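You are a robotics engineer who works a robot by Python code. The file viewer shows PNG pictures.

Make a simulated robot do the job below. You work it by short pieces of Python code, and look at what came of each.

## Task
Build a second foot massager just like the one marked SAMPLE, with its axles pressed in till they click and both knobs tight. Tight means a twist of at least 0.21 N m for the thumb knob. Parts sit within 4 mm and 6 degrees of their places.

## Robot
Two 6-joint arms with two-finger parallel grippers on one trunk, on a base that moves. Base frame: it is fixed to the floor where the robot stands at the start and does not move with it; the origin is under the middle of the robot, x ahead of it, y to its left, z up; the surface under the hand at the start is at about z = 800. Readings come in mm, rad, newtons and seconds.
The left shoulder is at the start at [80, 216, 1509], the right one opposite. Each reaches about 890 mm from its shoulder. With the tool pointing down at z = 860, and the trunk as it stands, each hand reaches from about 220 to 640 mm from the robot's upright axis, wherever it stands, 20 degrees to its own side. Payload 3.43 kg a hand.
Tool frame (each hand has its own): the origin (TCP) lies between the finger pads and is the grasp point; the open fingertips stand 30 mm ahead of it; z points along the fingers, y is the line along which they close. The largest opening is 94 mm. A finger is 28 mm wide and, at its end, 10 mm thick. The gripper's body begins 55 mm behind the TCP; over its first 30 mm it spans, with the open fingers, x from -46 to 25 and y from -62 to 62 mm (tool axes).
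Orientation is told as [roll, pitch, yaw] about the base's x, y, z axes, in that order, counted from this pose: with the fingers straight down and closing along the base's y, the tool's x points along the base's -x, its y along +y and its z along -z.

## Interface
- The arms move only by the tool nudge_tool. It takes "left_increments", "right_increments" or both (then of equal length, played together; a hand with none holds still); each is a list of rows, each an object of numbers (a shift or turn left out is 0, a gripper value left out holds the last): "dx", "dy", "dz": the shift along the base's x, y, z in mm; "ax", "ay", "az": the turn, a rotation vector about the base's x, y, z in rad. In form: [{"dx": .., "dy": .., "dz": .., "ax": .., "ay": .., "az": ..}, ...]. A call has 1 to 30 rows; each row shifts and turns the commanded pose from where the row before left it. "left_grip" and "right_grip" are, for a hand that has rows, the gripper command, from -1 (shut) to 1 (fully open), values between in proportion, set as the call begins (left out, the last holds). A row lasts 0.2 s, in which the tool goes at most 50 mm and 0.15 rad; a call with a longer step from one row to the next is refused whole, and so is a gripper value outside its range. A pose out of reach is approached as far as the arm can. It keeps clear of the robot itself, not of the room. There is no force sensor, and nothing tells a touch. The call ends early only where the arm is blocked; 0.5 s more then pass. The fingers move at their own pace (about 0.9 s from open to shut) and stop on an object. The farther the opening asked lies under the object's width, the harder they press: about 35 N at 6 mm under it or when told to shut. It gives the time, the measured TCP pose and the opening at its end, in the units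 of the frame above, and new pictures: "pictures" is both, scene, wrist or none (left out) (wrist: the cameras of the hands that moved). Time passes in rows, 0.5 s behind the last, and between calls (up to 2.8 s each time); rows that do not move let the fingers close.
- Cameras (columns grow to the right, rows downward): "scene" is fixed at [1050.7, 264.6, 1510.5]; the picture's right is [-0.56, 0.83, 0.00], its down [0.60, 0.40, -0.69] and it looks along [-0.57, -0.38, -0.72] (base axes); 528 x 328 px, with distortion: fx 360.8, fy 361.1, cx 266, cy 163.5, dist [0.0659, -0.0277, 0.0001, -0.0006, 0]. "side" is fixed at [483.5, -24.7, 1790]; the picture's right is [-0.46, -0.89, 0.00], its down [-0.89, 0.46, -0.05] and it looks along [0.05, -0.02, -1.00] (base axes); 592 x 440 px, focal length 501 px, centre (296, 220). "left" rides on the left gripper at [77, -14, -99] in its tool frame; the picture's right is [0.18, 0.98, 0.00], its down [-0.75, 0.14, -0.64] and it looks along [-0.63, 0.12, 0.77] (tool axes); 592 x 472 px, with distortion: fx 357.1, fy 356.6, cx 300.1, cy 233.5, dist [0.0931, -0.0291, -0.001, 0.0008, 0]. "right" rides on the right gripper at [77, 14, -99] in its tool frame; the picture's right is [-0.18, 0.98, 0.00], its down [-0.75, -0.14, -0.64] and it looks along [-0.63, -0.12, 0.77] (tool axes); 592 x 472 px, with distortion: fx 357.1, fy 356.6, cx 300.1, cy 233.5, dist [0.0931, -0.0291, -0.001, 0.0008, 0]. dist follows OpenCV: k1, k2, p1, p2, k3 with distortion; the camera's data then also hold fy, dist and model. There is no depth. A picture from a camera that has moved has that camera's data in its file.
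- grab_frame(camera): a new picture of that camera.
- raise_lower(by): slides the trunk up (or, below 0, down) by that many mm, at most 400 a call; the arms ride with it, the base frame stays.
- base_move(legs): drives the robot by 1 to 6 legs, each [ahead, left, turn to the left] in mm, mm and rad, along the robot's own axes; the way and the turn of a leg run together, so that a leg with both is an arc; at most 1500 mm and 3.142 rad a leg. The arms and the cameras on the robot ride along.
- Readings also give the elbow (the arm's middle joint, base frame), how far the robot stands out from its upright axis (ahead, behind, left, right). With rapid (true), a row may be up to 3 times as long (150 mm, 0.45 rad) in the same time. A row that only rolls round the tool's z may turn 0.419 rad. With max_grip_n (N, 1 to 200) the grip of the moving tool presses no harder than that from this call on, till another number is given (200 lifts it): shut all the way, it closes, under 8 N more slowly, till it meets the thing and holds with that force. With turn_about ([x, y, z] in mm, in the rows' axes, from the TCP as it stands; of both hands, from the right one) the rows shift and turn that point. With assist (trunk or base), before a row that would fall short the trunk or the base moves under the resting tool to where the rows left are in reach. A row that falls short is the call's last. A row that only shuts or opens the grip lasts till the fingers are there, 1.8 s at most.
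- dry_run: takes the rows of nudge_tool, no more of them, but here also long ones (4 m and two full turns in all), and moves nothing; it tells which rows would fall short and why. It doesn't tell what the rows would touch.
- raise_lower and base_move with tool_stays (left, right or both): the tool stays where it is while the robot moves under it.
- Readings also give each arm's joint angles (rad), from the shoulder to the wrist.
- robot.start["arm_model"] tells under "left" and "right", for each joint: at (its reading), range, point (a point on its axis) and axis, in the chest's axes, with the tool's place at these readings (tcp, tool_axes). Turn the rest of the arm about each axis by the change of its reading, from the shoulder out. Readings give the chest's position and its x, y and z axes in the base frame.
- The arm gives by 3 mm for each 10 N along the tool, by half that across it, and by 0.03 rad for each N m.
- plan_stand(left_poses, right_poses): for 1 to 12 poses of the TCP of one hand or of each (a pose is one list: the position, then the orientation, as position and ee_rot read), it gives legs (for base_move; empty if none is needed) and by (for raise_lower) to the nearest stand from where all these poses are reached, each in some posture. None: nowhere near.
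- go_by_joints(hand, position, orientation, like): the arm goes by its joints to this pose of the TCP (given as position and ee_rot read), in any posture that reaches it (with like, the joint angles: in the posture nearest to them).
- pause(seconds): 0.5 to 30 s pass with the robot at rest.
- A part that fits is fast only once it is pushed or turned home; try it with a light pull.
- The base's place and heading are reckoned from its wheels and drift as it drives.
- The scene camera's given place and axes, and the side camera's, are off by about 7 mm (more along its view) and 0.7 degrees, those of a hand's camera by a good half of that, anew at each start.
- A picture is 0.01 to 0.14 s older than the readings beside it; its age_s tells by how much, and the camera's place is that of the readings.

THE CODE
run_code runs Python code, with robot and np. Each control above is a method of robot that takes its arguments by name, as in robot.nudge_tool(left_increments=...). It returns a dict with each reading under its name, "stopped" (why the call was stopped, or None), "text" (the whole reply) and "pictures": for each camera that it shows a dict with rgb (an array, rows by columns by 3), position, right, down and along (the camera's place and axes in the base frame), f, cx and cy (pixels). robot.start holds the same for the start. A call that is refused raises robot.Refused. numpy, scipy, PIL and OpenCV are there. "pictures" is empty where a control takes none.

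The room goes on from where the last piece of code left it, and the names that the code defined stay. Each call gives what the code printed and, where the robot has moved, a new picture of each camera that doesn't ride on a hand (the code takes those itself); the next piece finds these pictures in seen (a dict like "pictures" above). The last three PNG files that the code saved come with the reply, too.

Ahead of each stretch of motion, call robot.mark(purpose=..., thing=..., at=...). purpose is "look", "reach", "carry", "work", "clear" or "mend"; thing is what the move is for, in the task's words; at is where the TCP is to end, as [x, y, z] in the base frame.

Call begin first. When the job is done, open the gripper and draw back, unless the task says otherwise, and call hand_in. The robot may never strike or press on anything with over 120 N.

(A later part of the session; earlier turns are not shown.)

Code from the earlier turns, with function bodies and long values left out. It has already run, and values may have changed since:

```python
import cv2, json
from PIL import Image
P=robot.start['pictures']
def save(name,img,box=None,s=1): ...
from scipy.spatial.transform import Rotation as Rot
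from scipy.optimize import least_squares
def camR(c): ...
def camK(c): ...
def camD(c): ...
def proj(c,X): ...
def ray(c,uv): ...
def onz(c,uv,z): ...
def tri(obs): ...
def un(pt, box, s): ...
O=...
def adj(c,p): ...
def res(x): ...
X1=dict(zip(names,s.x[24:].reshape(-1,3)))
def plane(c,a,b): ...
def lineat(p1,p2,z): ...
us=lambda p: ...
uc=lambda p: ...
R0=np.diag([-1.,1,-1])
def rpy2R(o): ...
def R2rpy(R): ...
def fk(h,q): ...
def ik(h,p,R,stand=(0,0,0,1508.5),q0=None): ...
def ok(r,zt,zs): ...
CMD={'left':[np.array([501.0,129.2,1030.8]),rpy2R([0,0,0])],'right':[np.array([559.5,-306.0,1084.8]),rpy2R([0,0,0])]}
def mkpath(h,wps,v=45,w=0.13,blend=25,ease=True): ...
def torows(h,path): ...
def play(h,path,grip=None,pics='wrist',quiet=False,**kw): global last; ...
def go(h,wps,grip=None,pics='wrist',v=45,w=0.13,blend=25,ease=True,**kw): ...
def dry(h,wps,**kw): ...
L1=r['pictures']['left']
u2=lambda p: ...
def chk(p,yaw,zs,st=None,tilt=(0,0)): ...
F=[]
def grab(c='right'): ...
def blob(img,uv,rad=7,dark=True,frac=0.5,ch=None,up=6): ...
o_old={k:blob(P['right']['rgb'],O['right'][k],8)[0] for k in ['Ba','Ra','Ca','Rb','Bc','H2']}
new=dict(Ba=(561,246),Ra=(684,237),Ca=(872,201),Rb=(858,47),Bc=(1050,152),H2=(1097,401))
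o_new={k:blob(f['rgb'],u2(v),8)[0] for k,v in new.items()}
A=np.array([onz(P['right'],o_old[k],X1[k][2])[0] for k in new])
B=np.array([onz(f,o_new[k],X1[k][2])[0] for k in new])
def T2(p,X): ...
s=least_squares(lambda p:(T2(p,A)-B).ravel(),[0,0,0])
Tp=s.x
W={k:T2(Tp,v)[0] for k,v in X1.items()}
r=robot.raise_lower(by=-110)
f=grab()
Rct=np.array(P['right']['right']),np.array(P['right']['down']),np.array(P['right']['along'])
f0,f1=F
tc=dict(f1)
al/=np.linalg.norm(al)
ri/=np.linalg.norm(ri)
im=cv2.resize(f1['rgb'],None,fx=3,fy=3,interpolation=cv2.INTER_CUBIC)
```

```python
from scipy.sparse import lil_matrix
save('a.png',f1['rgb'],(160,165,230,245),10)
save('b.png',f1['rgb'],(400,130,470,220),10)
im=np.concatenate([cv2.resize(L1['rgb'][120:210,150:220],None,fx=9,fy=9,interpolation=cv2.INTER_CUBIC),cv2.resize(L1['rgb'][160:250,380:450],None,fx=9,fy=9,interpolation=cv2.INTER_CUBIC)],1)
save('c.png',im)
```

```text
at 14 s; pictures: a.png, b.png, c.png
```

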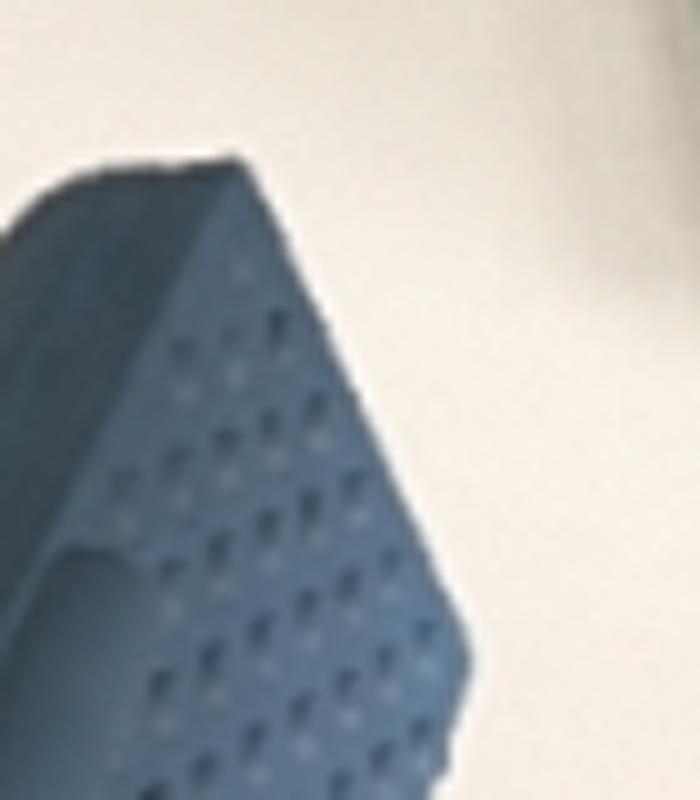

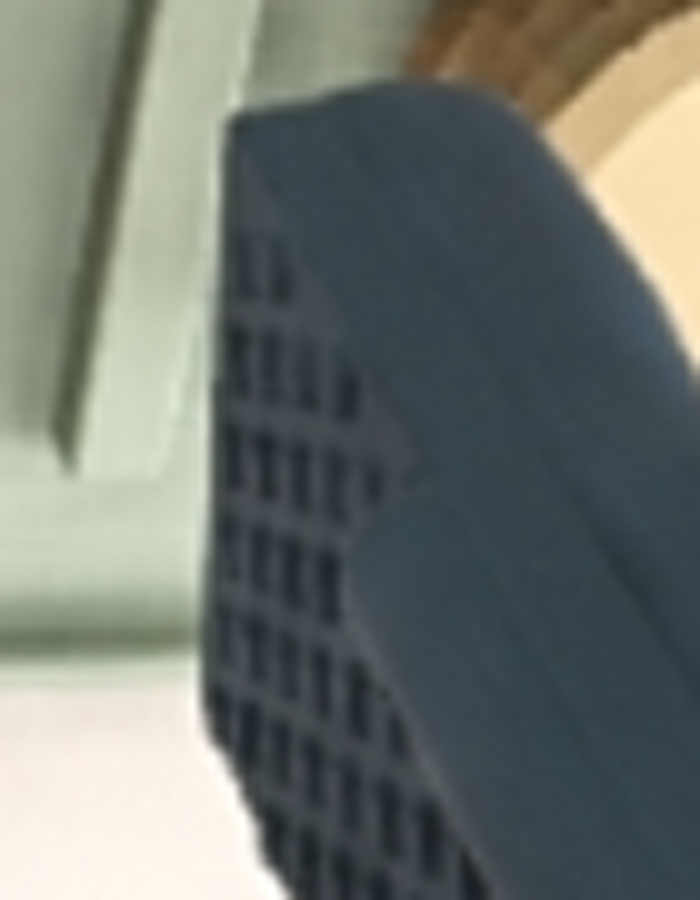

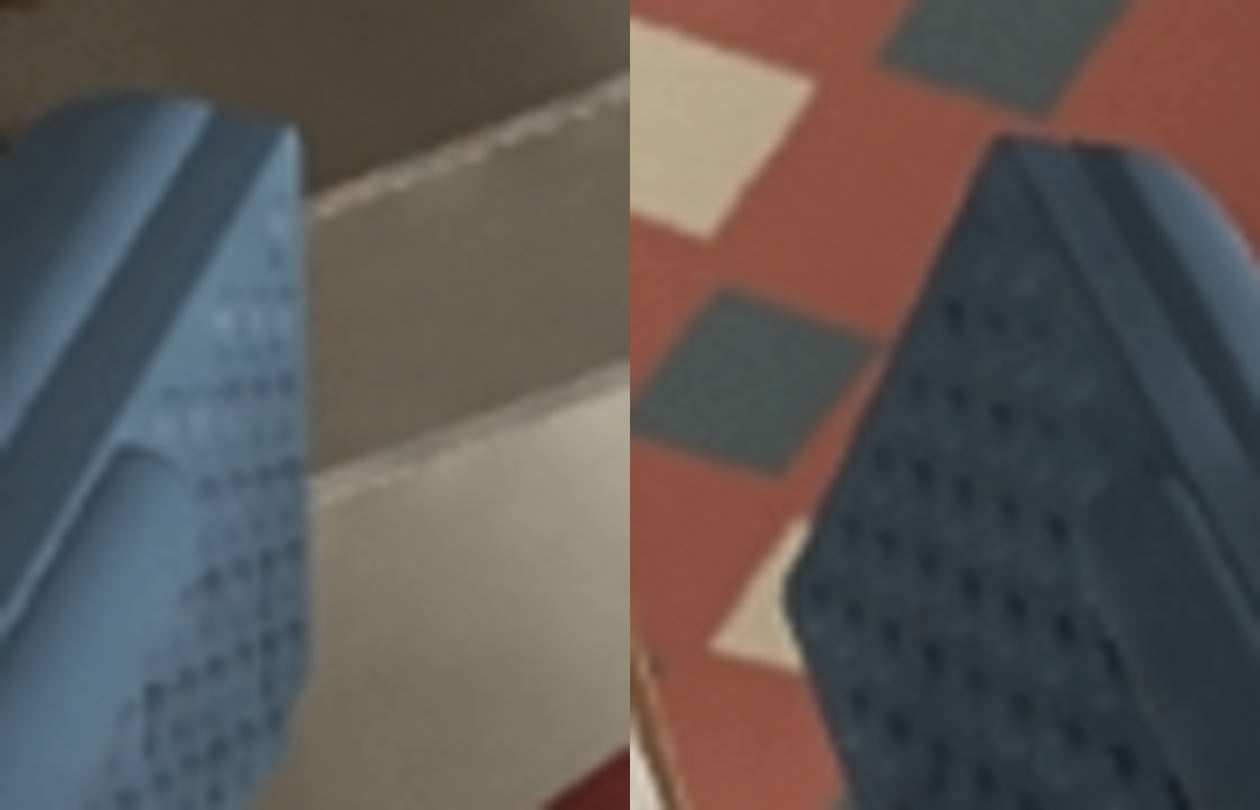

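```python
def nomR(h):
    sg=1 if h=='right' else -1
    al=np.array([-0.6312,-0.1190*sg,0.7665]); ri=np.array([-0.1853*sg,0.9827,0]); al/=np.linalg.norm(al); ri-=al*(ri@al); ri/=np.linalg.norm(ri)
    return np.array([ri,np.cross(al,ri),al])   # rows: cam axes in tool frame
NOMP={'right':np.array([77,14,-99.]),'left':np.array([77,-14,-99.])}
INTR={k:P['right'][k] for k in ('f','fy','cx','cy','dist')}
def toolcam(h,e):
    R=nomR(h)@Rot.from_rotvec(e[3:]).as_matrix().T
    return dict(INTR,position=NOMP[h]+e[:3],right=R[0],down=R[1],along=R[2])
def worldcam(tc,p,R):
    return dict(INTR,position=p+R@tc['position'],right=R@tc['right'],down=R@tc['down'],along=R@tc['along'])
def posefrom(h,pic,r):
    """average of the TCP reading and the pose implied by the picture's camera data"""
    R1=rpy2R(r[h+'_ee_rot']); p1=np.array(r[h+'_position'])
    U,_,Vt=np.linalg.svd(camR(pic).T@nomR(h)); R2=U@Vt
    R=Rot.from_matrix(np.array([R1,R2])).mean().as_matrix()
    p2=pic['position']-R@NOMP[h]
    return (p1+p2)/2,R,(R1.T@(p2-p1),1000*Rot.from_matrix(R1.T@R2).as_rotvec())
FR=[]
def addframe(h,pic,r,obs=None,old=False):
    p,R,d=posefrom(h,pic,r); FR.append(dict(h=h,rgb=pic['rgb'],p=p,R=R,p0=p.copy(),R0=R.copy(),obs=obs or {},old=old,d=d,q=r[h+'_joint angles'],w=r[h+'_gripper_width'],cmd=CMD[h][0].copy())); return FR[-1]
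def refine(img,obs,rad,skip='AKS'):
    o={}
    for k,uv in obs.items():
        b=None if k[0] in skip else blob(img,uv,rad)
        o[k]=np.array(uv) if b is None or np.linalg.norm(b[0]-uv)>2 else b[0]
    return o
addframe('left',P['left'],robot.start,refine(P['left']['rgb'],O['left'],10),True)
addframe('right',P['right'],robot.start,refine(P['right']['rgb'],O['right'],8),True)
ob=dict(o_new); ob['A1']=np.array(un((402,549),(220,0),7)); ob['F1']=np.array(un((436,325),(220,0),7))
addframe('right',f0,{'right_position':[569.3,-293.9,1083.8],'right_ee_rot':[0.002,0.002,0.023],'right_joint angles':[1.531,0.463,0,1.504,0,-1.969,-0.726],'right_gripper_width':94.2},ob)
ob=refine(f1['rgb'],{k:u2(v) for k,v in dict(Ba=(548,360),Ra=(708,350),Ca=(959,307),Rb=(954,121),Bb=(715,41)).items()},14)
ob['A1']=np.array(un((266,915),(220,0),6)); ob['A2']=np.array(un((190,252),(220,0),6)); ob['F1']=np.array(un((333,535),(220,0),6))
addframe('right',f1,r,ob)
for fr in FR: print(fr['d'])
FIX={'scene':refine(P['scene']['rgb'],O['scene'],3,'AKSB'),'side':refine(P['side']['rgb'],O['side'],4,'AKS')}
FING={'right':[un((243,155),(160,165),10),un((476,658),(160,165),10),un((229,117),(400,130),10),un((199,715),(400,130),10)]+[u2(p) for p in [(147,779),(332,757),(814,712),(1043,695)]],
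'left':[un((297,127),(150,120),9),un((313,665),(150,120),9),un((365,135),(380,160),9),un((152,595),(380,160),9)]+[u2(p) for p in [(183,655),(412,675),(893,726),(1078,748)]]}
W['F1']=W['A1']-[0,0,97]
ST=dict(scene=np.zeros(6),side=np.zeros(6),left=np.zeros(6),right=np.zeros(6),T=Tp.copy(),g=np.array([13,29,25,-60,47,24,0.]))
GROUPS=[['H1','H2','H3','H4'],['R0','R1','R2','R3','R4','R5'],['Ba','Bb','Bc','Bd','Ra','Rb','Rc','Rd','Ca','Cb','Cc','Cd'],['A1','A2','A3','A4'],['S1','S2'],['K1','K2']]
def T2inv(p,X): return (np.atleast_2d(X)-[560+p[0],-150+p[1],0])@Rot.from_euler('z',p[2]).as_matrix()+[560,-150,0]
EXTRA=[]  # functions of (W) -> residuals, with names
def BA(verbose=True):
    frs=[f for f in FR if f['obs']]
    nm=[k for k in W if any(k in f['obs'] for f in frs) or k in FIX['side']]; ix={k:i for i,k in enumerate(nm)}
    NP=34; x0=np.r_[ST['scene'],ST['side'],ST['left'],ST['right'],ST['T'],ST['g'],np.concatenate([W[k] for k in nm]),np.concatenate([f.get('e',np.zeros(6)) for f in frs])]
    oF=NP+3*len(nm)
    def blocks(x):
        X=x[NP:oF].reshape(-1,3); Xo=T2inv(x[24:27],X); out=[]
        pc=lambda ks:[NP+3*ix[k]+j for k in ks for j in range(3)]
        for i,c in enumerate(['scene','side']):
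            e=x[6*i:6*i+6]; out.append((np.r_[e[:3]/5,e[3:]/.008],list(range(6*i,6*i+6)),None))
            ks=list(FIX[c]); u=proj(adj(P[c],e),Xo[[ix[k] for k in ks]])
            for k,uu in zip(ks,u): out.append(((uu-FIX[c][k])/(0.25 if k[0] not in 'AKS' else .5),list(range(6*i,6*i+6))+[24,25,26]+pc([k]),(c,k)))
        tcs={}; w,zt,sx,sz,a,b,xo=x[27:34]
        G=[[xo+w,-47.05,zt],[xo-w,-47.05,zt],[xo+w,47.05,zt],[xo-w,47.05,zt],[sx,-a,sz],[sx,-b,sz],[sx,b,sz],[sx,a,sz]]
        out.append((np.array([(zt-30)/1.5,xo/.3,(sx-25)/3]),list(range(27,34)),None))
        for i,h in ((2,'left'),(3,'right')):
            e=x[6*i:6*i+6]; tcs[h]=toolcam(h,e); out.append((np.r_[e[:3]/3,e[3:]/.005],list(range(6*i,6*i+6)),None))
            out.append((((proj(tcs[h],G)-FING[h])/0.6).ravel(),list(range(6*i,6*i+6))+list(range(27,34)),(h,'fing')))
        for j,f in enumerate(frs):
            e=x[oF+6*j:oF+6*j+6]; cols=list(range(oF+6*j,oF+6*j+6)); out.append((np.r_[e[:3]/.45,e[3:]/.001],cols,None))
            c=worldcam(tcs[f['h']],f['p0']+e[:3],Rot.from_rotvec(e[3:]).as_matrix()@f['R0']); ks=list(f['obs']); i=2 if f['h']=='left' else 3
            u=proj(c,(Xo if f['old'] else X)[[ix[k] for k in ks]])
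            for k,uu in zip(ks,u): out.append(((uu-f['obs'][k])/(0.35 if k[0] not in 'AKSF' else .7),cols+list(range(6*i,6*i+6))+[24,25,26]*f['old']+pc([k]),([n for n,ff in enumerate(FR) if ff is f][0],k)))
        for g in GROUPS:
            z=X[[ix[k] for k in g],2]; out.append(((z-z.mean())/.2,pc(g),None))
        for g,pos in ((['H1','H2','H3','H4'],None),(['R1','R2','R3','R4'],None)):
            Q=X[[ix[k] for k in g],:2]; out.append(((np.diff(Q,2,axis=0)/.1).ravel(),pc(g),None))
        for ks,fn in EXTRA: out.append((np.atleast_1d(fn(*[X[ix[k]] for k in ks])),pc(ks),None))
        return out
    B=blocks(x0); S=lil_matrix((sum(len(b[0]) for b in B),len(x0))); n=0
    for b in B:
        for i in range(len(b[0])): S[n+i,b[1]]=1
        n+=len(b[0])
    from scipy.optimize._numdiff import approx_derivative,group_columns
    fun=lambda x:np.concatenate([b[0] for b in blocks(x)]); gr=group_columns(S); x=x0
    for it in range(6):
        r_=fun(x); J=approx_derivative(fun,x,method='2-point',abs_step=1e-6,sparsity=(S,gr),f0=r_).toarray()
        wt=1/np.sqrt(1+(r_/3)**2) if it else np.ones(len(r_)); J*=wt[:,None]
        H=J.T@J+1e-6*np.eye(len(x)); dx=np.linalg.solve(H,-J.T@(r_*wt)); x=x+dx
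        if np.abs(dx).max()<0.01: break
    sd=np.sqrt(np.diag(np.linalg.inv(H)))
    for i,c in enumerate(['scene','side','left','right']): ST[c]=x[6*i:6*i+6]
    ST['T']=x[24:27]; ST['g']=x[27:34]
    for k in nm: W[k]=x[NP+3*ix[k]:NP+3*ix[k]+3]; SD[k]=sd[NP+3*ix[k]:NP+3*ix[k]+3]
    for j,f in enumerate(frs):
        e=x[oF+6*j:oF+6*j+6]; f['e']=e; f['p']=f['p0']+e[:3]; f['R']=Rot.from_rotvec(e[3:]).as_matrix()@f['R0']
    if verbose:
        r_=fun(x); print('rms',np.sqrt(np.mean(r_**2)).round(2),'right mount',ST['right']*[1,1,1,1e3,1e3,1e3],'sd',sd[18:24]*[1,1,1,1e3,1e3,1e3],'g',ST['g'])
        print('outliers',[(b[2],b[0].round(1).tolist()) for b in blocks(x) if np.abs(b[0]).max()>3.5])
SD={}
BA()
print(ST)
for k in W: print(k,W[k],SD[k])
def TC(): return toolcam('right',ST['right'])
def cam(fr): return worldcam(toolcam(fr['h'],ST[fr['h']]),fr['p'],fr['R'])
```

```text
(array([ 0.11,  0.34, -1.58]), array([-1.32,  0.3 ,  2.71]))
(array([0.58, 0.63, 0.87]), array([ 0.37,  1.43, -0.68]))
(array([ 0.05,  2.32, -0.69]), array([ 0.28,  0.59, -4.18]))
(array([ 0.85,  1.17, -0.55]), array([ 0.77, -0.01, -2.97]))
rms 0.41 right mount [ 3.9  -0.    2.32  5.7   1.38 -5.  ] sd [0.47 0.24 1.22 1.26 2.66 1.54] g [ 13.46  29.17  23.65 -62.96  39.11  21.48  -0.04]
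outliers []
{'scene': array([-7.97, -4.63, -5.33, -0.  , -0.01,  0.  ]), 'side': array([ 1.38, -5.95,  2.68,  0.01,  0.  , -0.  ]), 'left': array([ 0.57, -2.07,  0.26, -0.01,  0.01, -0.  ]), 'right': array([ 3.9 , -0.  ,  2.32,  0.01,  0.  , -0.01]), 'T': array([3.57, 9.23, 0.02]), 'g': array([ 13.46,  29.17,  23.65, -62.96,  39.11,  21.48,  -0.04])}
H1 [778.56 -85.36 816.64] [1.14 0.74 1.66]
H2 [781.18 -31.35 816.59] [1.16 0.75 1.66]
H3 [783.79  22.66 816.71] [1.23 0.81 1.66]
H4 [786.41  76.69 816.68] [1.32 0.91 1.66]
R0 [ 463.8  -210.69  821.8 ] [0.84 0.69 1.64]
R1 [ 469.2  -165.98  821.8 ] [0.82 0.65 1.64]
R2 [ 475.56 -112.29  821.82] [0.8  0.63 1.64]
R3 [481.93 -58.59 821.82] [0.85 0.68 1.64]
R4 [488.3   -4.89 821.81] [0.94 0.79 1.64]
R5 [493.68  39.57 821.8 ] [0.92 0.76 1.64]
Ba [ 628.26 -324.94  833.19] [0.82 0.53 1.52]
Ra [ 633.46 -263.9   833.16] [0.83 0.48 1.52]
Bb [ 533.14 -256.21  833.2 ] [0.69 0.46 1.53]
Rb [ 566.2  -187.09  833.17] [0.73 0.48 1.52]
Ca [ 630.3  -175.23  833.11] [0.83 0.5  1.52]
Cb [ 537.91 -116.19  833.19] [0.88 0.67 1.53]
Bc [ 622.45 -100.57  833.18] [0.87 0.59 1.52]
Rc [553.25 -53.74 833.16] [0.87 0.66 1.52]
Rd [641.29 -36.68 833.15] [0.99 0.68 1.52]
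Cc [564.23  17.35 833.15] [0.94 0.72 1.52]
Cd [637.6   37.19 833.16] [1.09 0.83 1.53]
Bd [429.12  10.58 833.18] [0.99 0.87 1.53]
K1 [ 413.37 -113.75  817.86] [1.22 1.08 2.33]
K2 [428.05 -50.38 817.86] [1.24 1.08 2.33]
A1 [ 561.72 -310.17  920.03] [0.72 0.48 1.65]
A2 [ 517.1  -304.97  920.02] [0.61 0.5  1.65]
A3 [ 471.51 -300.38  920.02] [1.02 0.99 1.66]
A4 [ 427.64 -294.49  920.01] [1.03 1.02 1.66]
S1 [ 775.77 -130.84  936.34] [1.24 1.06 1.92]
S2 [788.12 120.81 936.3 ] [1.48 1.16 1.92]
F1 [ 561.49 -310.23  834.78] [2.01 0.94 6.94]
at 14 s; pictures: none, as the robot has not moved
```

```python
G=lambda w:w/47.0-1
def rgo(wps,grip=None,**kw):
    r=go('right',wps,None if grip is None else G(grip),**kw); fr=addframe('right',r['pictures']['right'],r); return fr
def show(fr,name='a.png',box=None,s=2,pts=None,mark=True):
    img=fr['rgb']; box=box or (0,0,592,472)
    im=cv2.resize(np.ascontiguousarray(img[box[1]:box[3],box[0]:box[2]]),None,fx=s,fy=s,interpolation=cv2.INTER_CUBIC); c=cam(fr)
    if mark:
        for k,X in (pts or W).items():
            if (np.array(X)-c['position'])@c['along']<20: continue
            d=(np.array(X)-c['position']); 
            if d@c['along']/np.linalg.norm(d)<0.65: continue
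            u=(proj(c,X)[0]-box[:2]+.5)*s-.5
            cv2.drawMarker(im,(int(round(u[0])),int(round(u[1]))),(0,255,0),cv2.MARKER_CROSS,7,1); cv2.putText(im,k,(int(u[0])+8,int(u[1])-8),0,.45,(0,0,255),1)
    if name: Image.fromarray(im).save(name)
    return im
robot.mark(purpose='reach',thing='first axle',at=[561.7,-310.2,905])
YA=-0.05
fr=rgo([((561.7,-310.2,958),(0,0,YA)),((561.7,-310.2,905),None)],grip=34,v=25,blend=10)
print(fr['p'],fr['d'])
show(fr)
```

```text
t 15.7 n 5 cmd [ 561.7 -310.2  905. ] err [ 2.1 -2.1 -0.8] roterr mrad [1.1  1.95 2.  ] w 33.6 chest z 1399.0 
[ 563.51 -311.21  904.49] (array([ 0.68,  2.15, -0.58]), array([-0.35, -1.37, -1.07]))
at 16 s; pictures: scene, side, a.png
```

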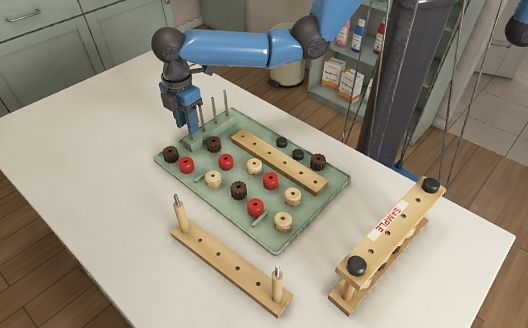

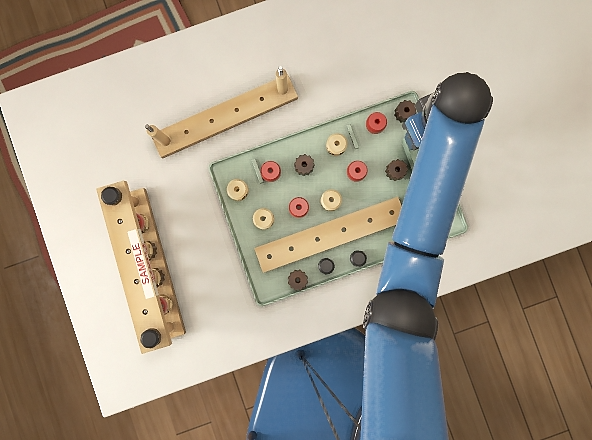

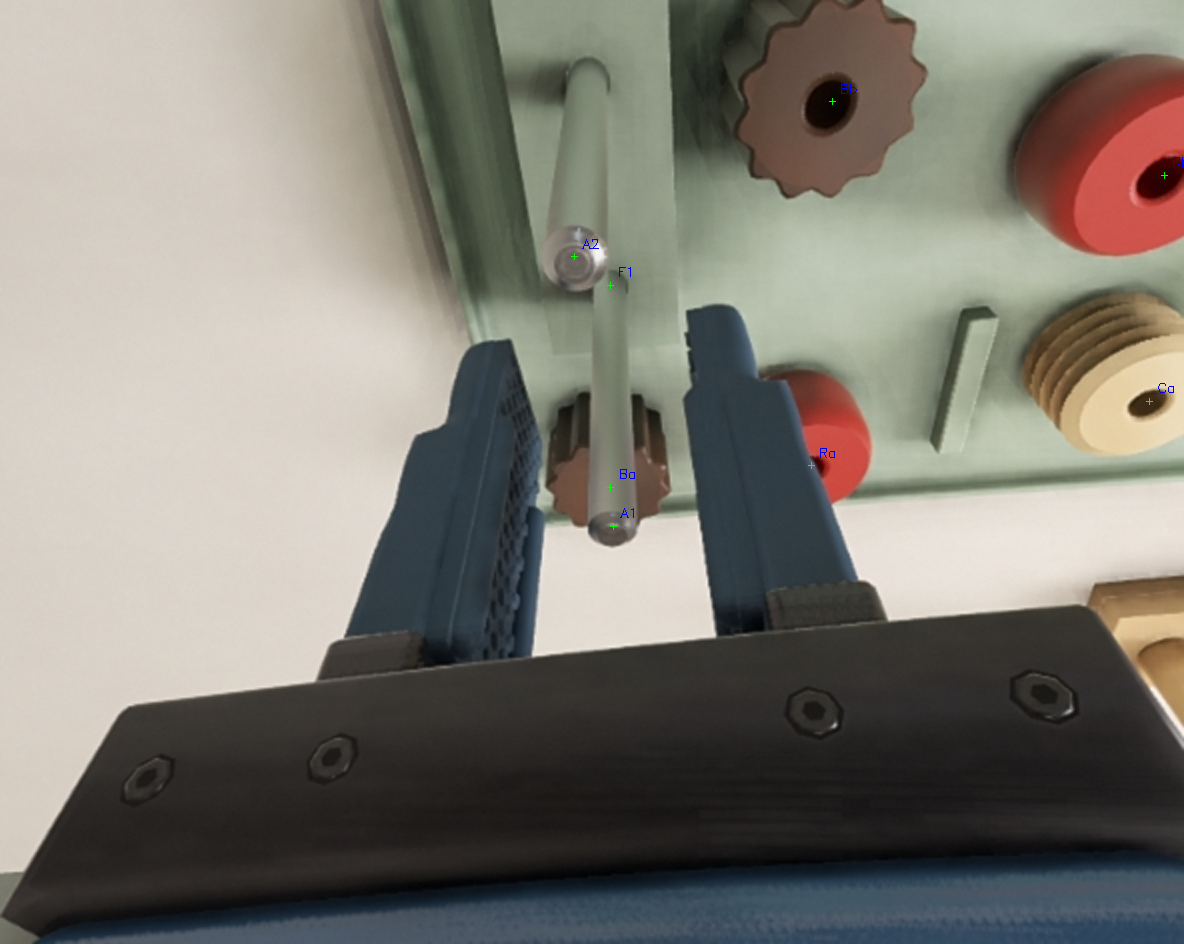

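```python
show(fr,'a.png',(260,100,340,290),6)
def autoobs(fr,keys,tol=5):
    c=cam(fr); o={}
    for k in keys:
        dep=(W[k]-c['position'])@c['along']
        if dep<30: continue
        u=proj(c,W[k])[0]; rad=int(357*8.5/dep+2)
        if not(rad*.6<u[0]<592-rad*.6 and rad*.6<u[1]<472): continue
        b=blob(fr['rgb'],u,rad,frac=0.6)
        if b is not None and np.linalg.norm(b[0]-u)<tol: o[k]=b[0]; print(k,(b[0]-u).round(1),(np.array(b[1][:2])*dep/357).round(1),end='; ')
    print(); fr['obs'].update(o)
autoobs(fr,['Bb','Ca'])
```

```text
Bb [-0.6  1.4] [10.3 13.1]; Ca [-0.7  1.3] [ 7.1 12.1];
at 16 s; pictures: a.png
```

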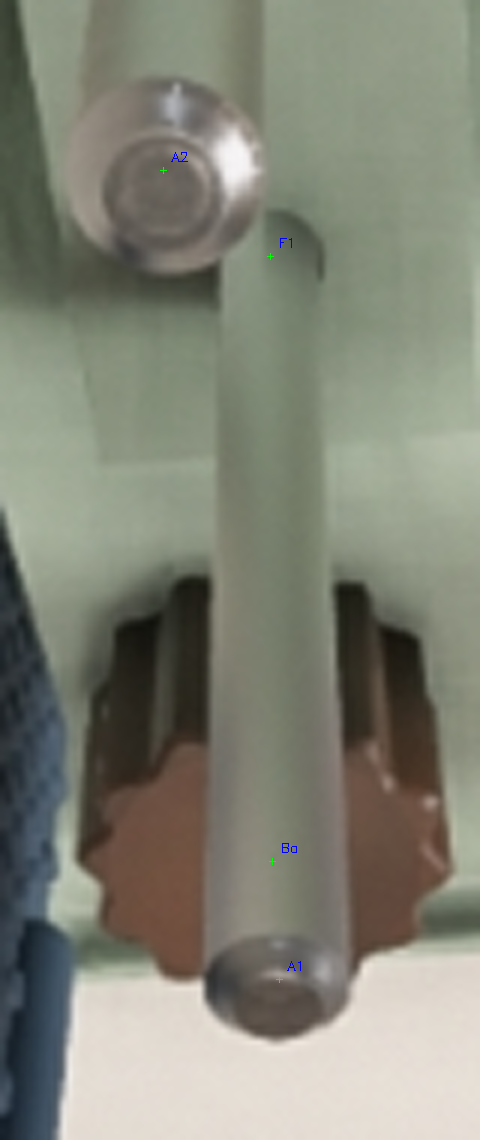

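```python
b=(260,100)
fr['obs'].update(A1=np.array(un((277,1009),b,6)),A2=np.array(un((160,194),b,6)),F1=np.array(un((272,257),b,6)),Rb=np.array(u2((1162,177))))
BA()
for k in ['A1','A2','F1','Bb','H1']: print(k,W[k],SD[k])
def intool(fr,X): return fr['R'].T@(np.array(X)-fr['p'])
print(fr['p'],fr['e'],intool(fr,W['A1']),intool(fr,W['F1']))
for f_ in FR: print(f_['e']*[1,1,1,1e3,1e3,1e3])
```

```text
rms 0.43 right mount [ 3.97 -0.03  2.37  5.54  0.94 -5.1 ] sd [0.44 0.23 1.21 1.2  2.3  1.53] g [ 13.46  29.19  23.76 -62.97  39.07  21.46  -0.04]
outliers []
A1 [ 561.46 -310.08  921.78] [0.62 0.36 1.4 ]
A2 [ 517.01 -304.85  921.72] [0.51 0.36 1.42]
F1 [ 562.09 -310.23  833.34] [1.1  0.51 2.85]
Bb [ 533.25 -256.36  833.67] [0.55 0.35 1.43]
H1 [778.58 -85.62 817.01] [1.02 0.69 1.56]
[ 563.34 -310.97  904.32] [-0.18  0.23 -0.17  0.   -0.    0.  ] [  1.94   0.83 -17.46] [ 1.19  0.59 70.98]
[ 0.06  0.16 -0.16  0.18  0.41  0.32]
[-0.03 -0.08  0.05  0.07  0.02 -0.17]
[-0.48 -0.3  -0.08 -0.27  0.34  0.14]
[ 0.81  0.06  0.41  0.04 -0.41 -0.15]
[-0.18  0.23 -0.17  0.22 -0.14  0.04]
at 16 s; pictures: none, as the robot has not moved
```

```python
c=CMD['right'][0]+[-1.5,0.8,0]
r=play('right',[(c,CMD['right'][1])]*5,grip=-1)
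fg=addframe('right',r['pictures']['right'],r)
robot.mark(purpose='carry',thing='first axle',at=[778.6,-85.6,915])
wp=[((c[0],c[1],962),None),((725,-92,962),None),((777,-85,950),None),((777,-85,936),None)]
print(dry('right',wp,v=40,blend=12))
show(fg,'b.png',(230,60,390,300),4,mark=False)
```

```text
t 16.8 n 5 cmd [ 560.2 -309.4  905. ] err [ 3.  -1.5 -0.9] roterr mrad [-0.9   2.05  2.  ] w 6.8 chest z 1399.0 
every row is in reach
at 17 s; pictures: scene, side, b.png
```

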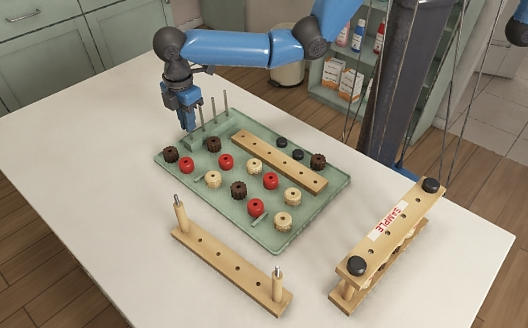

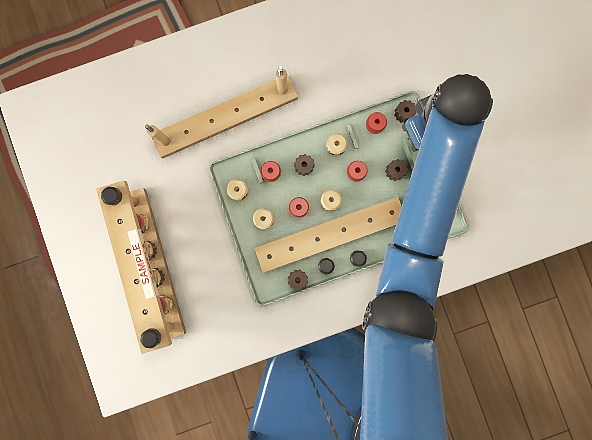

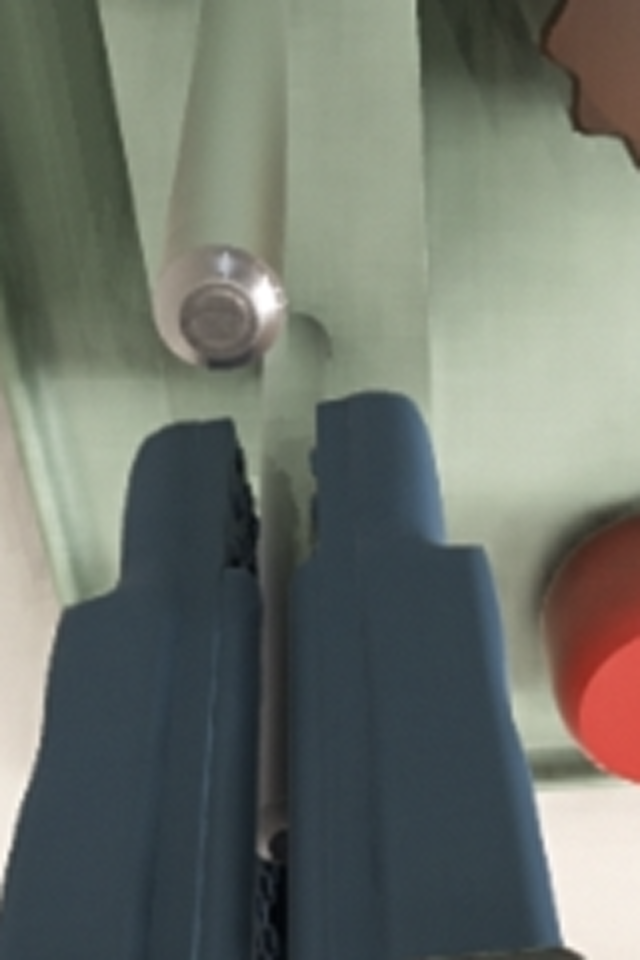

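```python
wp=[((c[0],c[1],966),None),((725,-92,962),None),((776,-84.5,950),None),((776,-84.5,936),None)]
fr=rgo(wp,v=40,blend=12)
print(fr['p'],fr['d'])
show(fr)
show(fr,'b.png',(250,70,370,190),8)
```

```text
t 19.7 n 12 cmd [776.  -84.5 936. ] err [-0.4  1.9  2.2] roterr mrad [1.1  1.95 2.  ] w 6.8 chest z 1399.0 
[775.2  -82.71 939.07] (array([ 0.8 , -0.26, -1.74]), array([-0.99, -0.43, -2.69]))
at 20 s; pictures: scene, side, a.png, b.png
```

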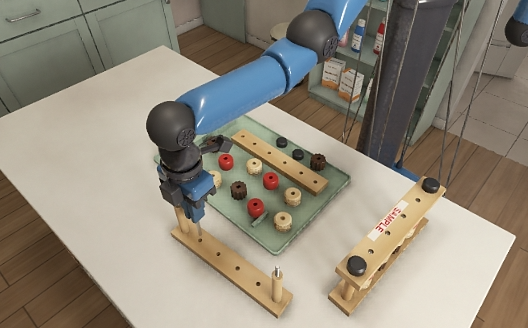

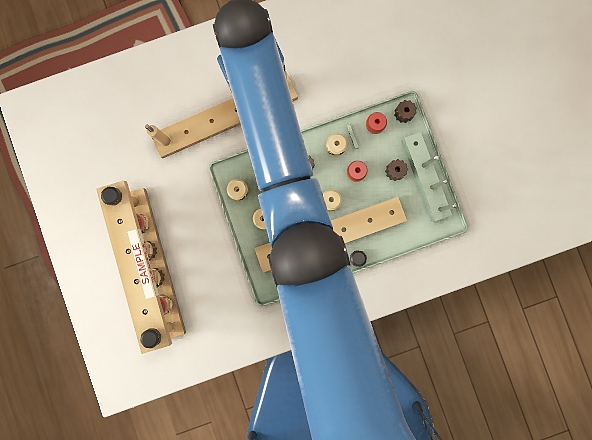

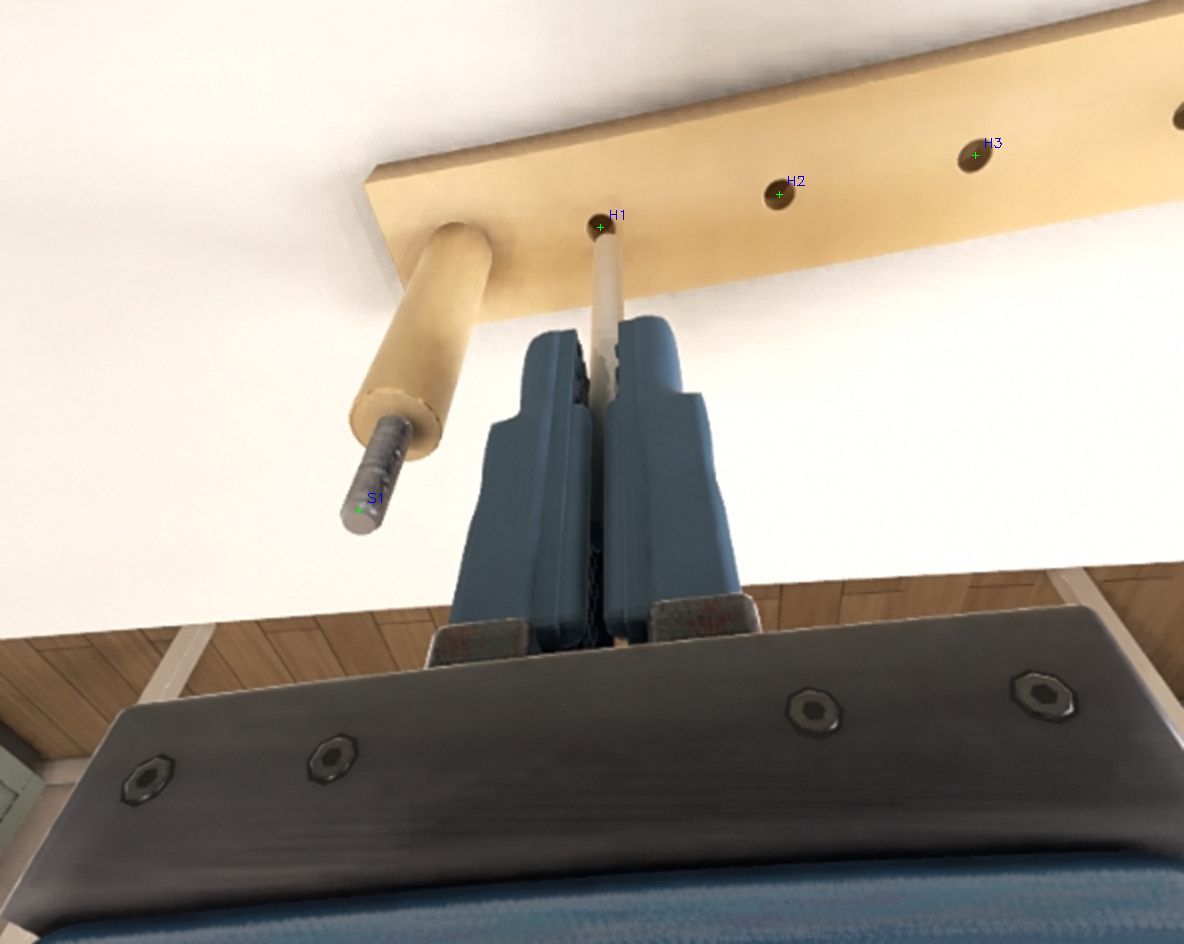

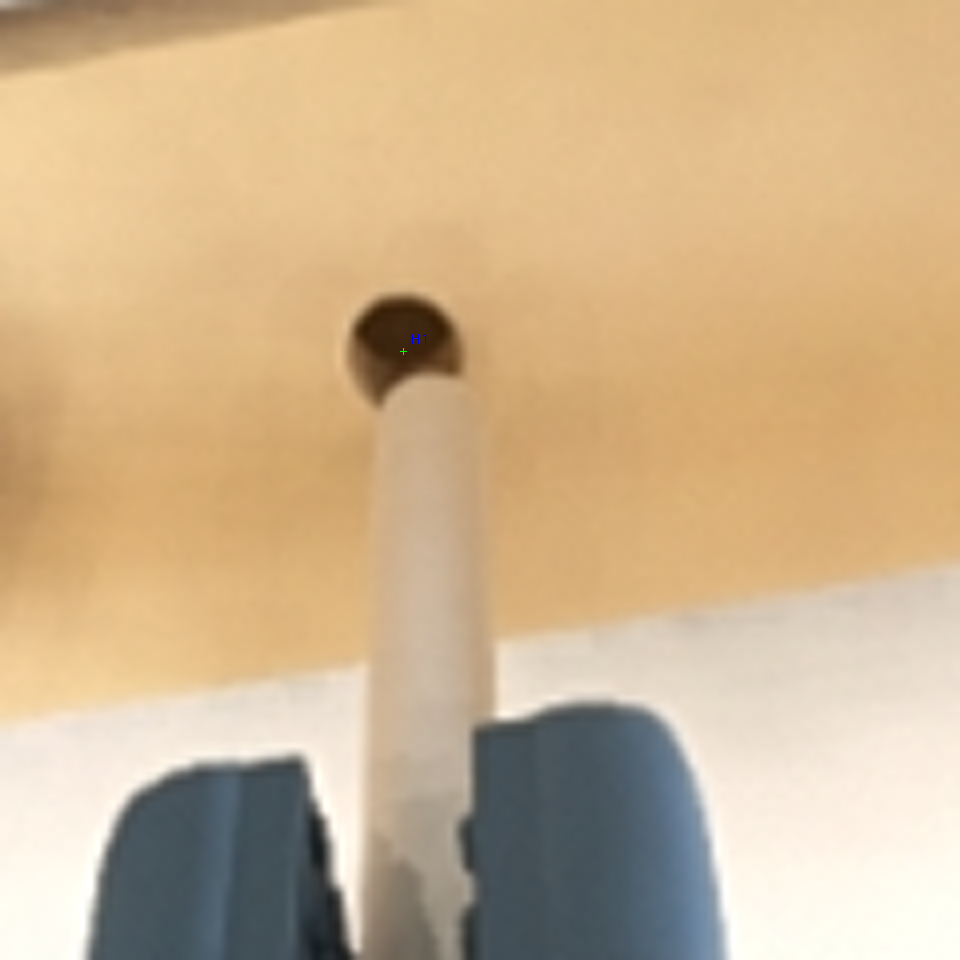

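```python
fr['obs']={}
autoobs(fr,['H2','H3'])
fr['obs']['H1']=np.array(un((405,352),(250,70),8)); fr['obs']['S1']=np.array(u2((360,522)))
autoobs(fg,['Bb','Ca']); fg['obs']['A2']=np.array(un((218,318),(230,60),4))
BA()
for k in ['H1','H2','H3','H4','S1','S2']: print(k,W[k],SD[k])
print('F1 in tool at grip',intool(fg,W['F1']),intool(fg,W['A1']))
def rayz(uv,z):  # tool-frame point on pixel ray at tool z
    tc=TC(); d=ray(tc,uv)[0]; return tc['position']+d*(z-tc['position'][2])/d[2]
for z in (92,96,100,104): print(z,rayz(un((432,424),(250,70),8),z))
print('H1 in tool',intool(fr,W['H1']),fr['p'],R2rpy(fr['R']))
save('a.png',seen['scene']['rgb'],(160,180,240,270),10)
_tr=torows
def torows(h,path):
    p,R=CMD[h]; rows=[]; Z=Rot.from_euler('z',-ST['T'][2]).as_matrix()
    for q,Q in path:
        d=Z@(q-p); a=Z@Rot.from_matrix(Q@R.T).as_rotvec()
        rows.append(dict(dx=float(d[0]),dy=float(d[1]),dz=float(d[2]),ax=float(a[0]),ay=float(a[1]),az=float(a[2]))); p,R=q,Q
    return rows
print(ST['T']*[1,1,1000])
```

```text
H2 [0.1 0.1] [8.6 9.9]; H3 [-0.2  0.1] [ 8.1 11.6]; 
Bb [-1.9  2.3] [10.2 12.9]; Ca [-2.7  0.7] [ 6.8 12. ]; 
rms 0.45 right mount [ 4.09 -0.06  2.52  5.57 -0.03 -5.47] sd [0.42 0.21 1.2  1.15 1.96 1.27] g [ 13.47  29.27  23.85 -62.88  39.06  21.45  -0.03]
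outliers []
H1 [778.86 -85.54 816.88] [0.67 0.43 1.44]
H2 [781.46 -31.59 816.83] [0.68 0.43 1.43]
H3 [784.07  22.37 816.92] [0.72 0.5  1.44]
H4 [786.67  76.35 816.92] [0.78 0.6  1.44]
S1 [ 776.67 -130.73  938.82] [0.84 0.63 1.47]
S2 [788.35 120.69 938.72] [1.08 0.91 1.49]
F1 in tool at grip [-0.65 -0.31 71.43] [  0.16  -0.24 -16.99]
92 [ 2.64  0.45 92.  ]
96 [ 0.98  0.16 96.  ]
100 [ -0.69  -0.13 100.  ]
104 [ -2.35  -0.41 104.  ]
H1 in tool [ -3.95  -2.85 122.15] [775.23 -82.72 939.04] [ 0.    0.   -0.05]
[ 3.83  8.89 16.63]
at 20 s; pictures: a.png
```

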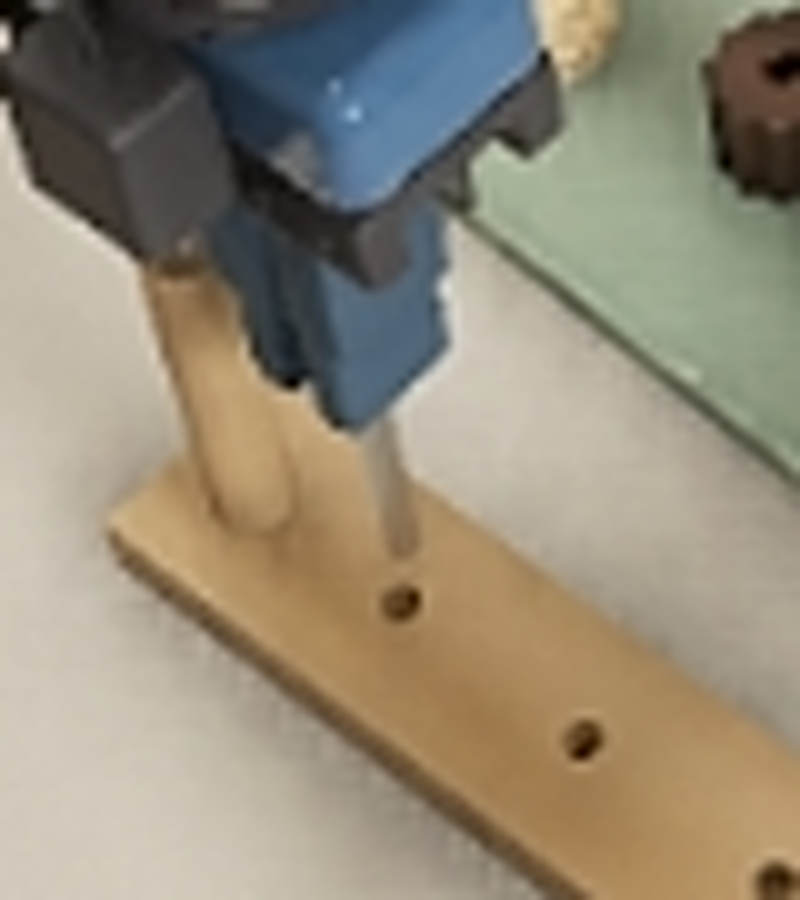

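```python
def fixcam(c): 
    cc=adj(P[c],ST[c]); Z=Rot.from_euler('z',ST['T'][2]).as_matrix()
    cc['position']=T2(ST['T'],cc['position'])[0]
    for k in ('right','down','along'): cc[k]=Z@cc[k]
    return cc
TIP=np.array([-0.6,-0.1,102.])
sc_=fixcam('scene'); print((proj(sc_,[fr['p']+fr['R']@TIP,W['H1']])-[160,180]+.5)*10-.5)
CMD['right'][0]=CMD['right'][0]+[-0.7,1.8,1.5]
tipw=fr['p']+fr['R']@TIP; d=W['H1']+[0,0,3]-tipw; print(d)
c=CMD['right'][0]+d
fr=rgo([(c,None)],v=12)
autoobs(fr,['H2','H3']); BA(False)
print('H1 in tool',intool(fr,W['H1']),fr['p'])
show(fr,'b.png',(250,70,370,190),8)
```

```text
[[409.74 548.35]
 [402.26 602.69]]
[  3.19  -2.87 -17.16]
t 20.7 n 3 cmd [778.49 -85.57 920.34] err [-0.79 -2.13 -2.54] roterr mrad [1.1  1.95 2.  ] w 6.8 chest z 1399.0 
H2 [ 0.1 -0.7] [ 8.4 10.1]; H3 [-0.6 -0.7] [ 7.9 11.9]; 
H1 in tool [ -0.3    1.67 101.83] [778.55 -87.31 918.55]
at 21 s; pictures: scene, side, b.png
```

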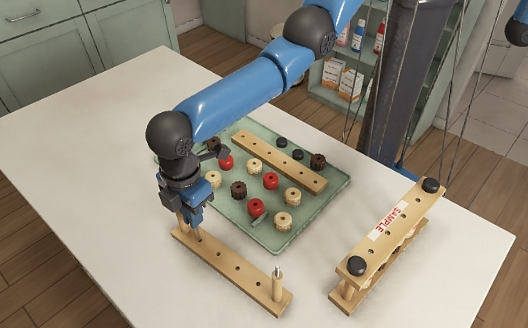

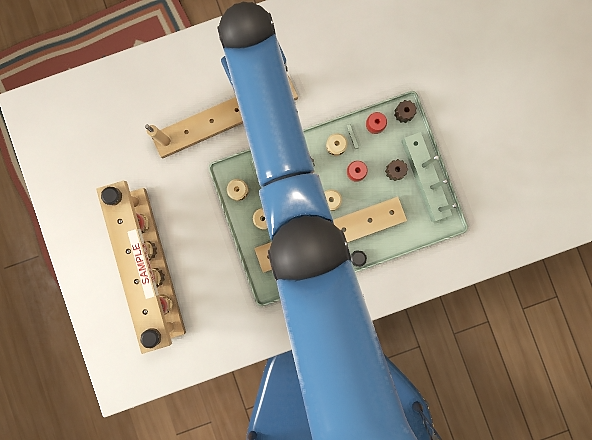

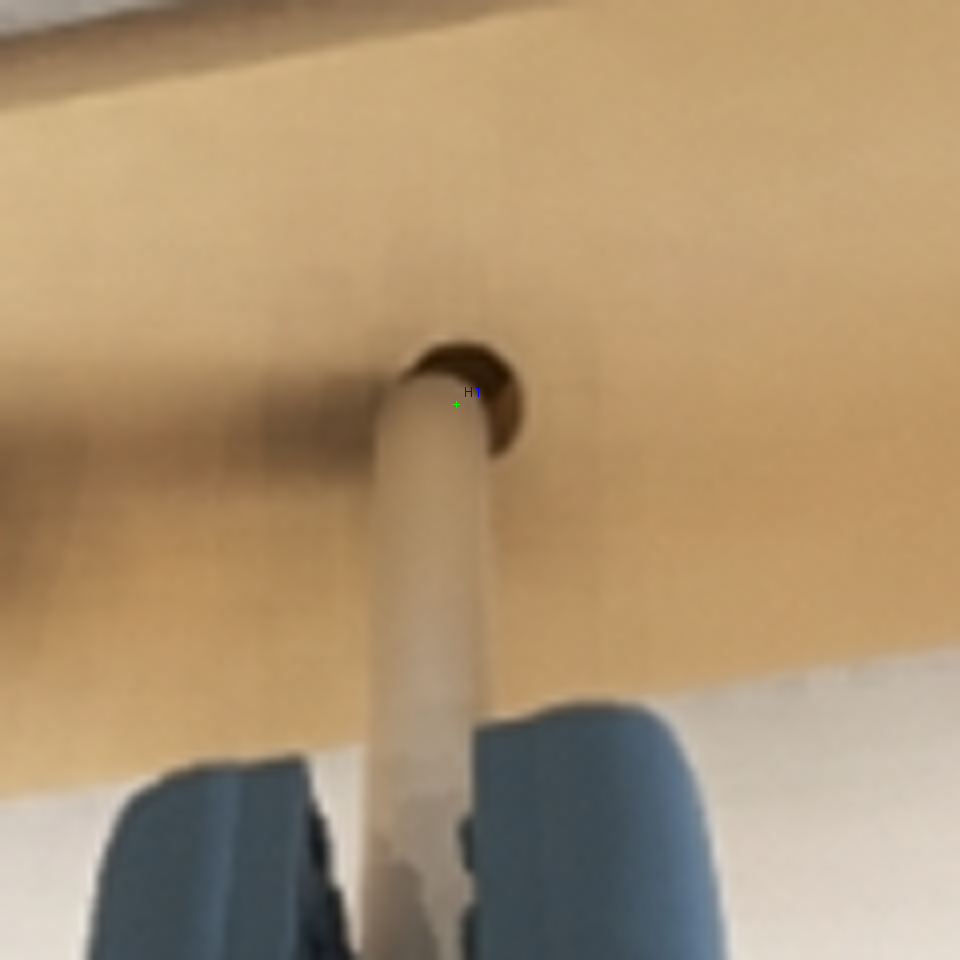

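```python
r=robot.grab_frame(camera='right'); print(r['text'],r['taken']); g=r['pictures']['right']
print(g['position'],last['pictures']['right']['position'],g['age_s'],last['pictures']['right']['age_s'])
for k in ['H2','H3']:
    print(blob(g['rgb'],fr['obs'][k],15,frac=.6)[0]-fr['obs'][k])
print(last['text'])
```

```text
taken 
[ 703.1  -69.5 1018. ] [ 703.1  -69.5 1018. ] 0.045 0.045
[-0.  0.]
[ 0.01 -0.01]
t: 20.7
left_position: [-225.6, 597.9, 900.7]
left_ee_rot: [-0.001, 0.0, 0.129]
left_gripper_width: 93.9
left_joint angles: [1.073, -0.157, 0.0, 2.066, 0.003, -1.909, -1.773]
left_elbow: [-123.6, 301.8, 1036.6]
right_position: [777.7, -87.7, 917.8]
right_ee_rot: [0.001, 0.002, -0.048]
right_gripper_width: 6.8
right_joint angles: [1.026, 0.817, 0.0, 0.703, 0.002, -1.522, -0.152]
right_elbow: [468.0, -27.6, 1175.1]
right joints allow a turn about the tool's z of: [3.142, -2.793]
trunk travel left (down, up): [-730.0, 110.0]
robot x, y, heading: [-28.3, 120.9, 0.83]
stands out: [446.0, 379.0, 531.0, 785.0]
chest position: [-26.6, 117.1, 1399.0]
chest axes: [[0.676, 0.7369, -0.0002], [-0.7369, 0.676, 0.0003], [0.0003, 0.0, 1.0]]
at 21 s; pictures: none, as the robot has not moved
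```

```python
print(rayz(un((460,404),(250,70),8),101.8))
def lin(*pts):
    return [(np.array(p,float),CMD['right'][1]) for p in pts]
def rplay(path,grip=None,**kw):
    r=play('right',path,None if grip is None else G(grip),**kw); return addframe('right',r['pictures']['right'],r)
robot.mark(purpose='work',thing='first axle: press into the frame',at=[778.8,-85.5,903])
c=CMD['right'][0]+[0,1.4,0]
fr=rplay(lin(c,c,c-[0,0,2],c-[0,0,4],c-[0,0,6],c-[0,0,8]))
autoobs(fr,['H2','H3']); BA(False)
print('H1 in tool',intool(fr,W['H1']),fr['p'],fr['p']-fr['cmd'])
show(fr,'b.png',(250,70,370,190),8)
```

```text
[ -0.33   1.96 101.8 ]
t 22.2 n 6 cmd [778.49 -84.17 912.34] err [ 0.61 -4.13 -1.44] roterr mrad [5.18 3.76 4.99] w 6.8 chest z 1399.0 
H2 [-2.1  0.8] [8.3 9.9]; H3 [-3.   0.9] [ 7.8 11.9]; 
H1 in tool [-0.08  0.37 94.32] [779.09 -86.56 910.89] [ 0.6  -2.4  -1.45]
at 22 s; pictures: scene, side, b.png
```

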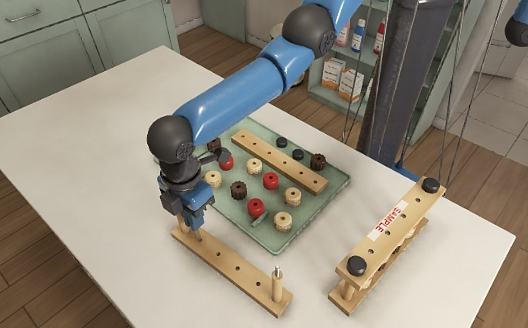

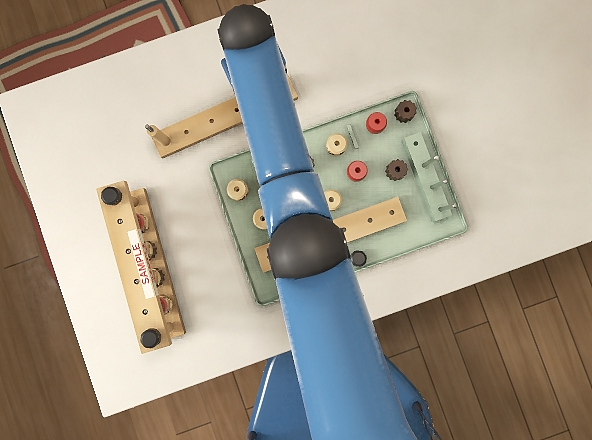

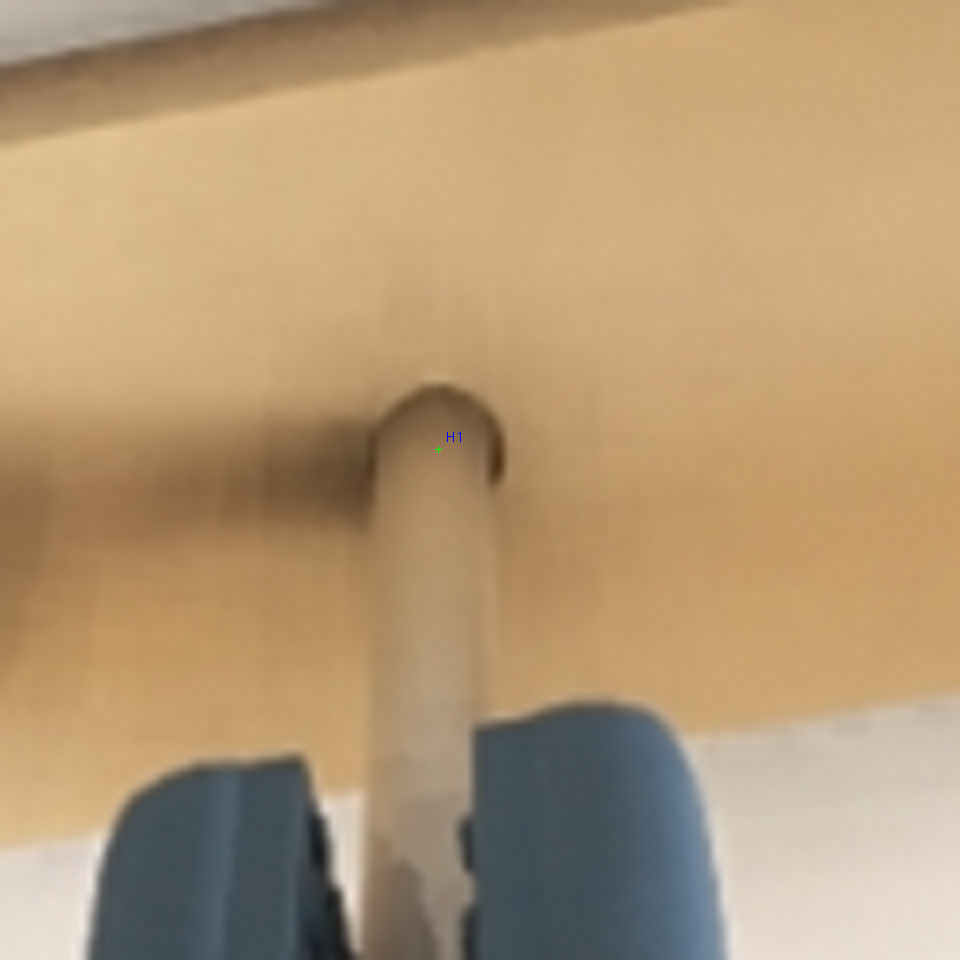

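```python
def vis(fr,keys=('H2','H3','H4','H1'),tol=6):
    """pose of a frame from known points only (rotation held near the reading)"""
    ks=[k for k in fr['obs']]; tc=TC()
    def f(e):
        c=worldcam(tc,fr['p0']+e[:3],Rot.from_rotvec(e[3:]).as_matrix()@fr['R0'])
        return np.r_[e[:3]/.7,e[3:]/.0012,((proj(c,[W[k] for k in ks])-[fr['obs'][k] for k in ks])/.25).ravel()]
    e=least_squares(f,np.zeros(6),x_scale=[1,1,1,1e-3,1e-3,1e-3]).x if ks else np.zeros(6)
    fr['p']=fr['p0']+e[:3]; fr['R']=Rot.from_rotvec(e[3:]).as_matrix()@fr['R0']; return fr['p']
def pressstep(dz,keys,dxy=(0,0),n=3):
    c0=CMD['right'][0].copy(); d=np.array([dxy[0],dxy[1],-dz])
    fr=rplay(lin(*[c0+d*(i+1)/n for i in range(n)]))
    autoobs(fr,keys); vis(fr); fr['vobs']=fr['obs']; fr['obs']={}
    print('   p',fr['p'],'p-cmd',fr['p']-fr['cmd']); return fr
fr=pressstep(7,['H2','H3'],(0,0.7))
show(fr,'b.png',(230,70,390,310),4,mark=False)
```

```text
t 23.0 n 3 cmd [778.49 -83.47 905.34] err [ 0.71 -3.33  2.36] roterr mrad [0.2 4.  2. ] w 6.8 chest z 1398.6 
H2 [-1.   0.6] [ 8.3 10. ]; H3 [-1.3  0.5] [ 7.8 11.9]; 
   p [778.57 -85.73 907.94] p-cmd [ 0.08 -2.27  2.6 ]
at 23 s; pictures: scene, side, b.png
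```

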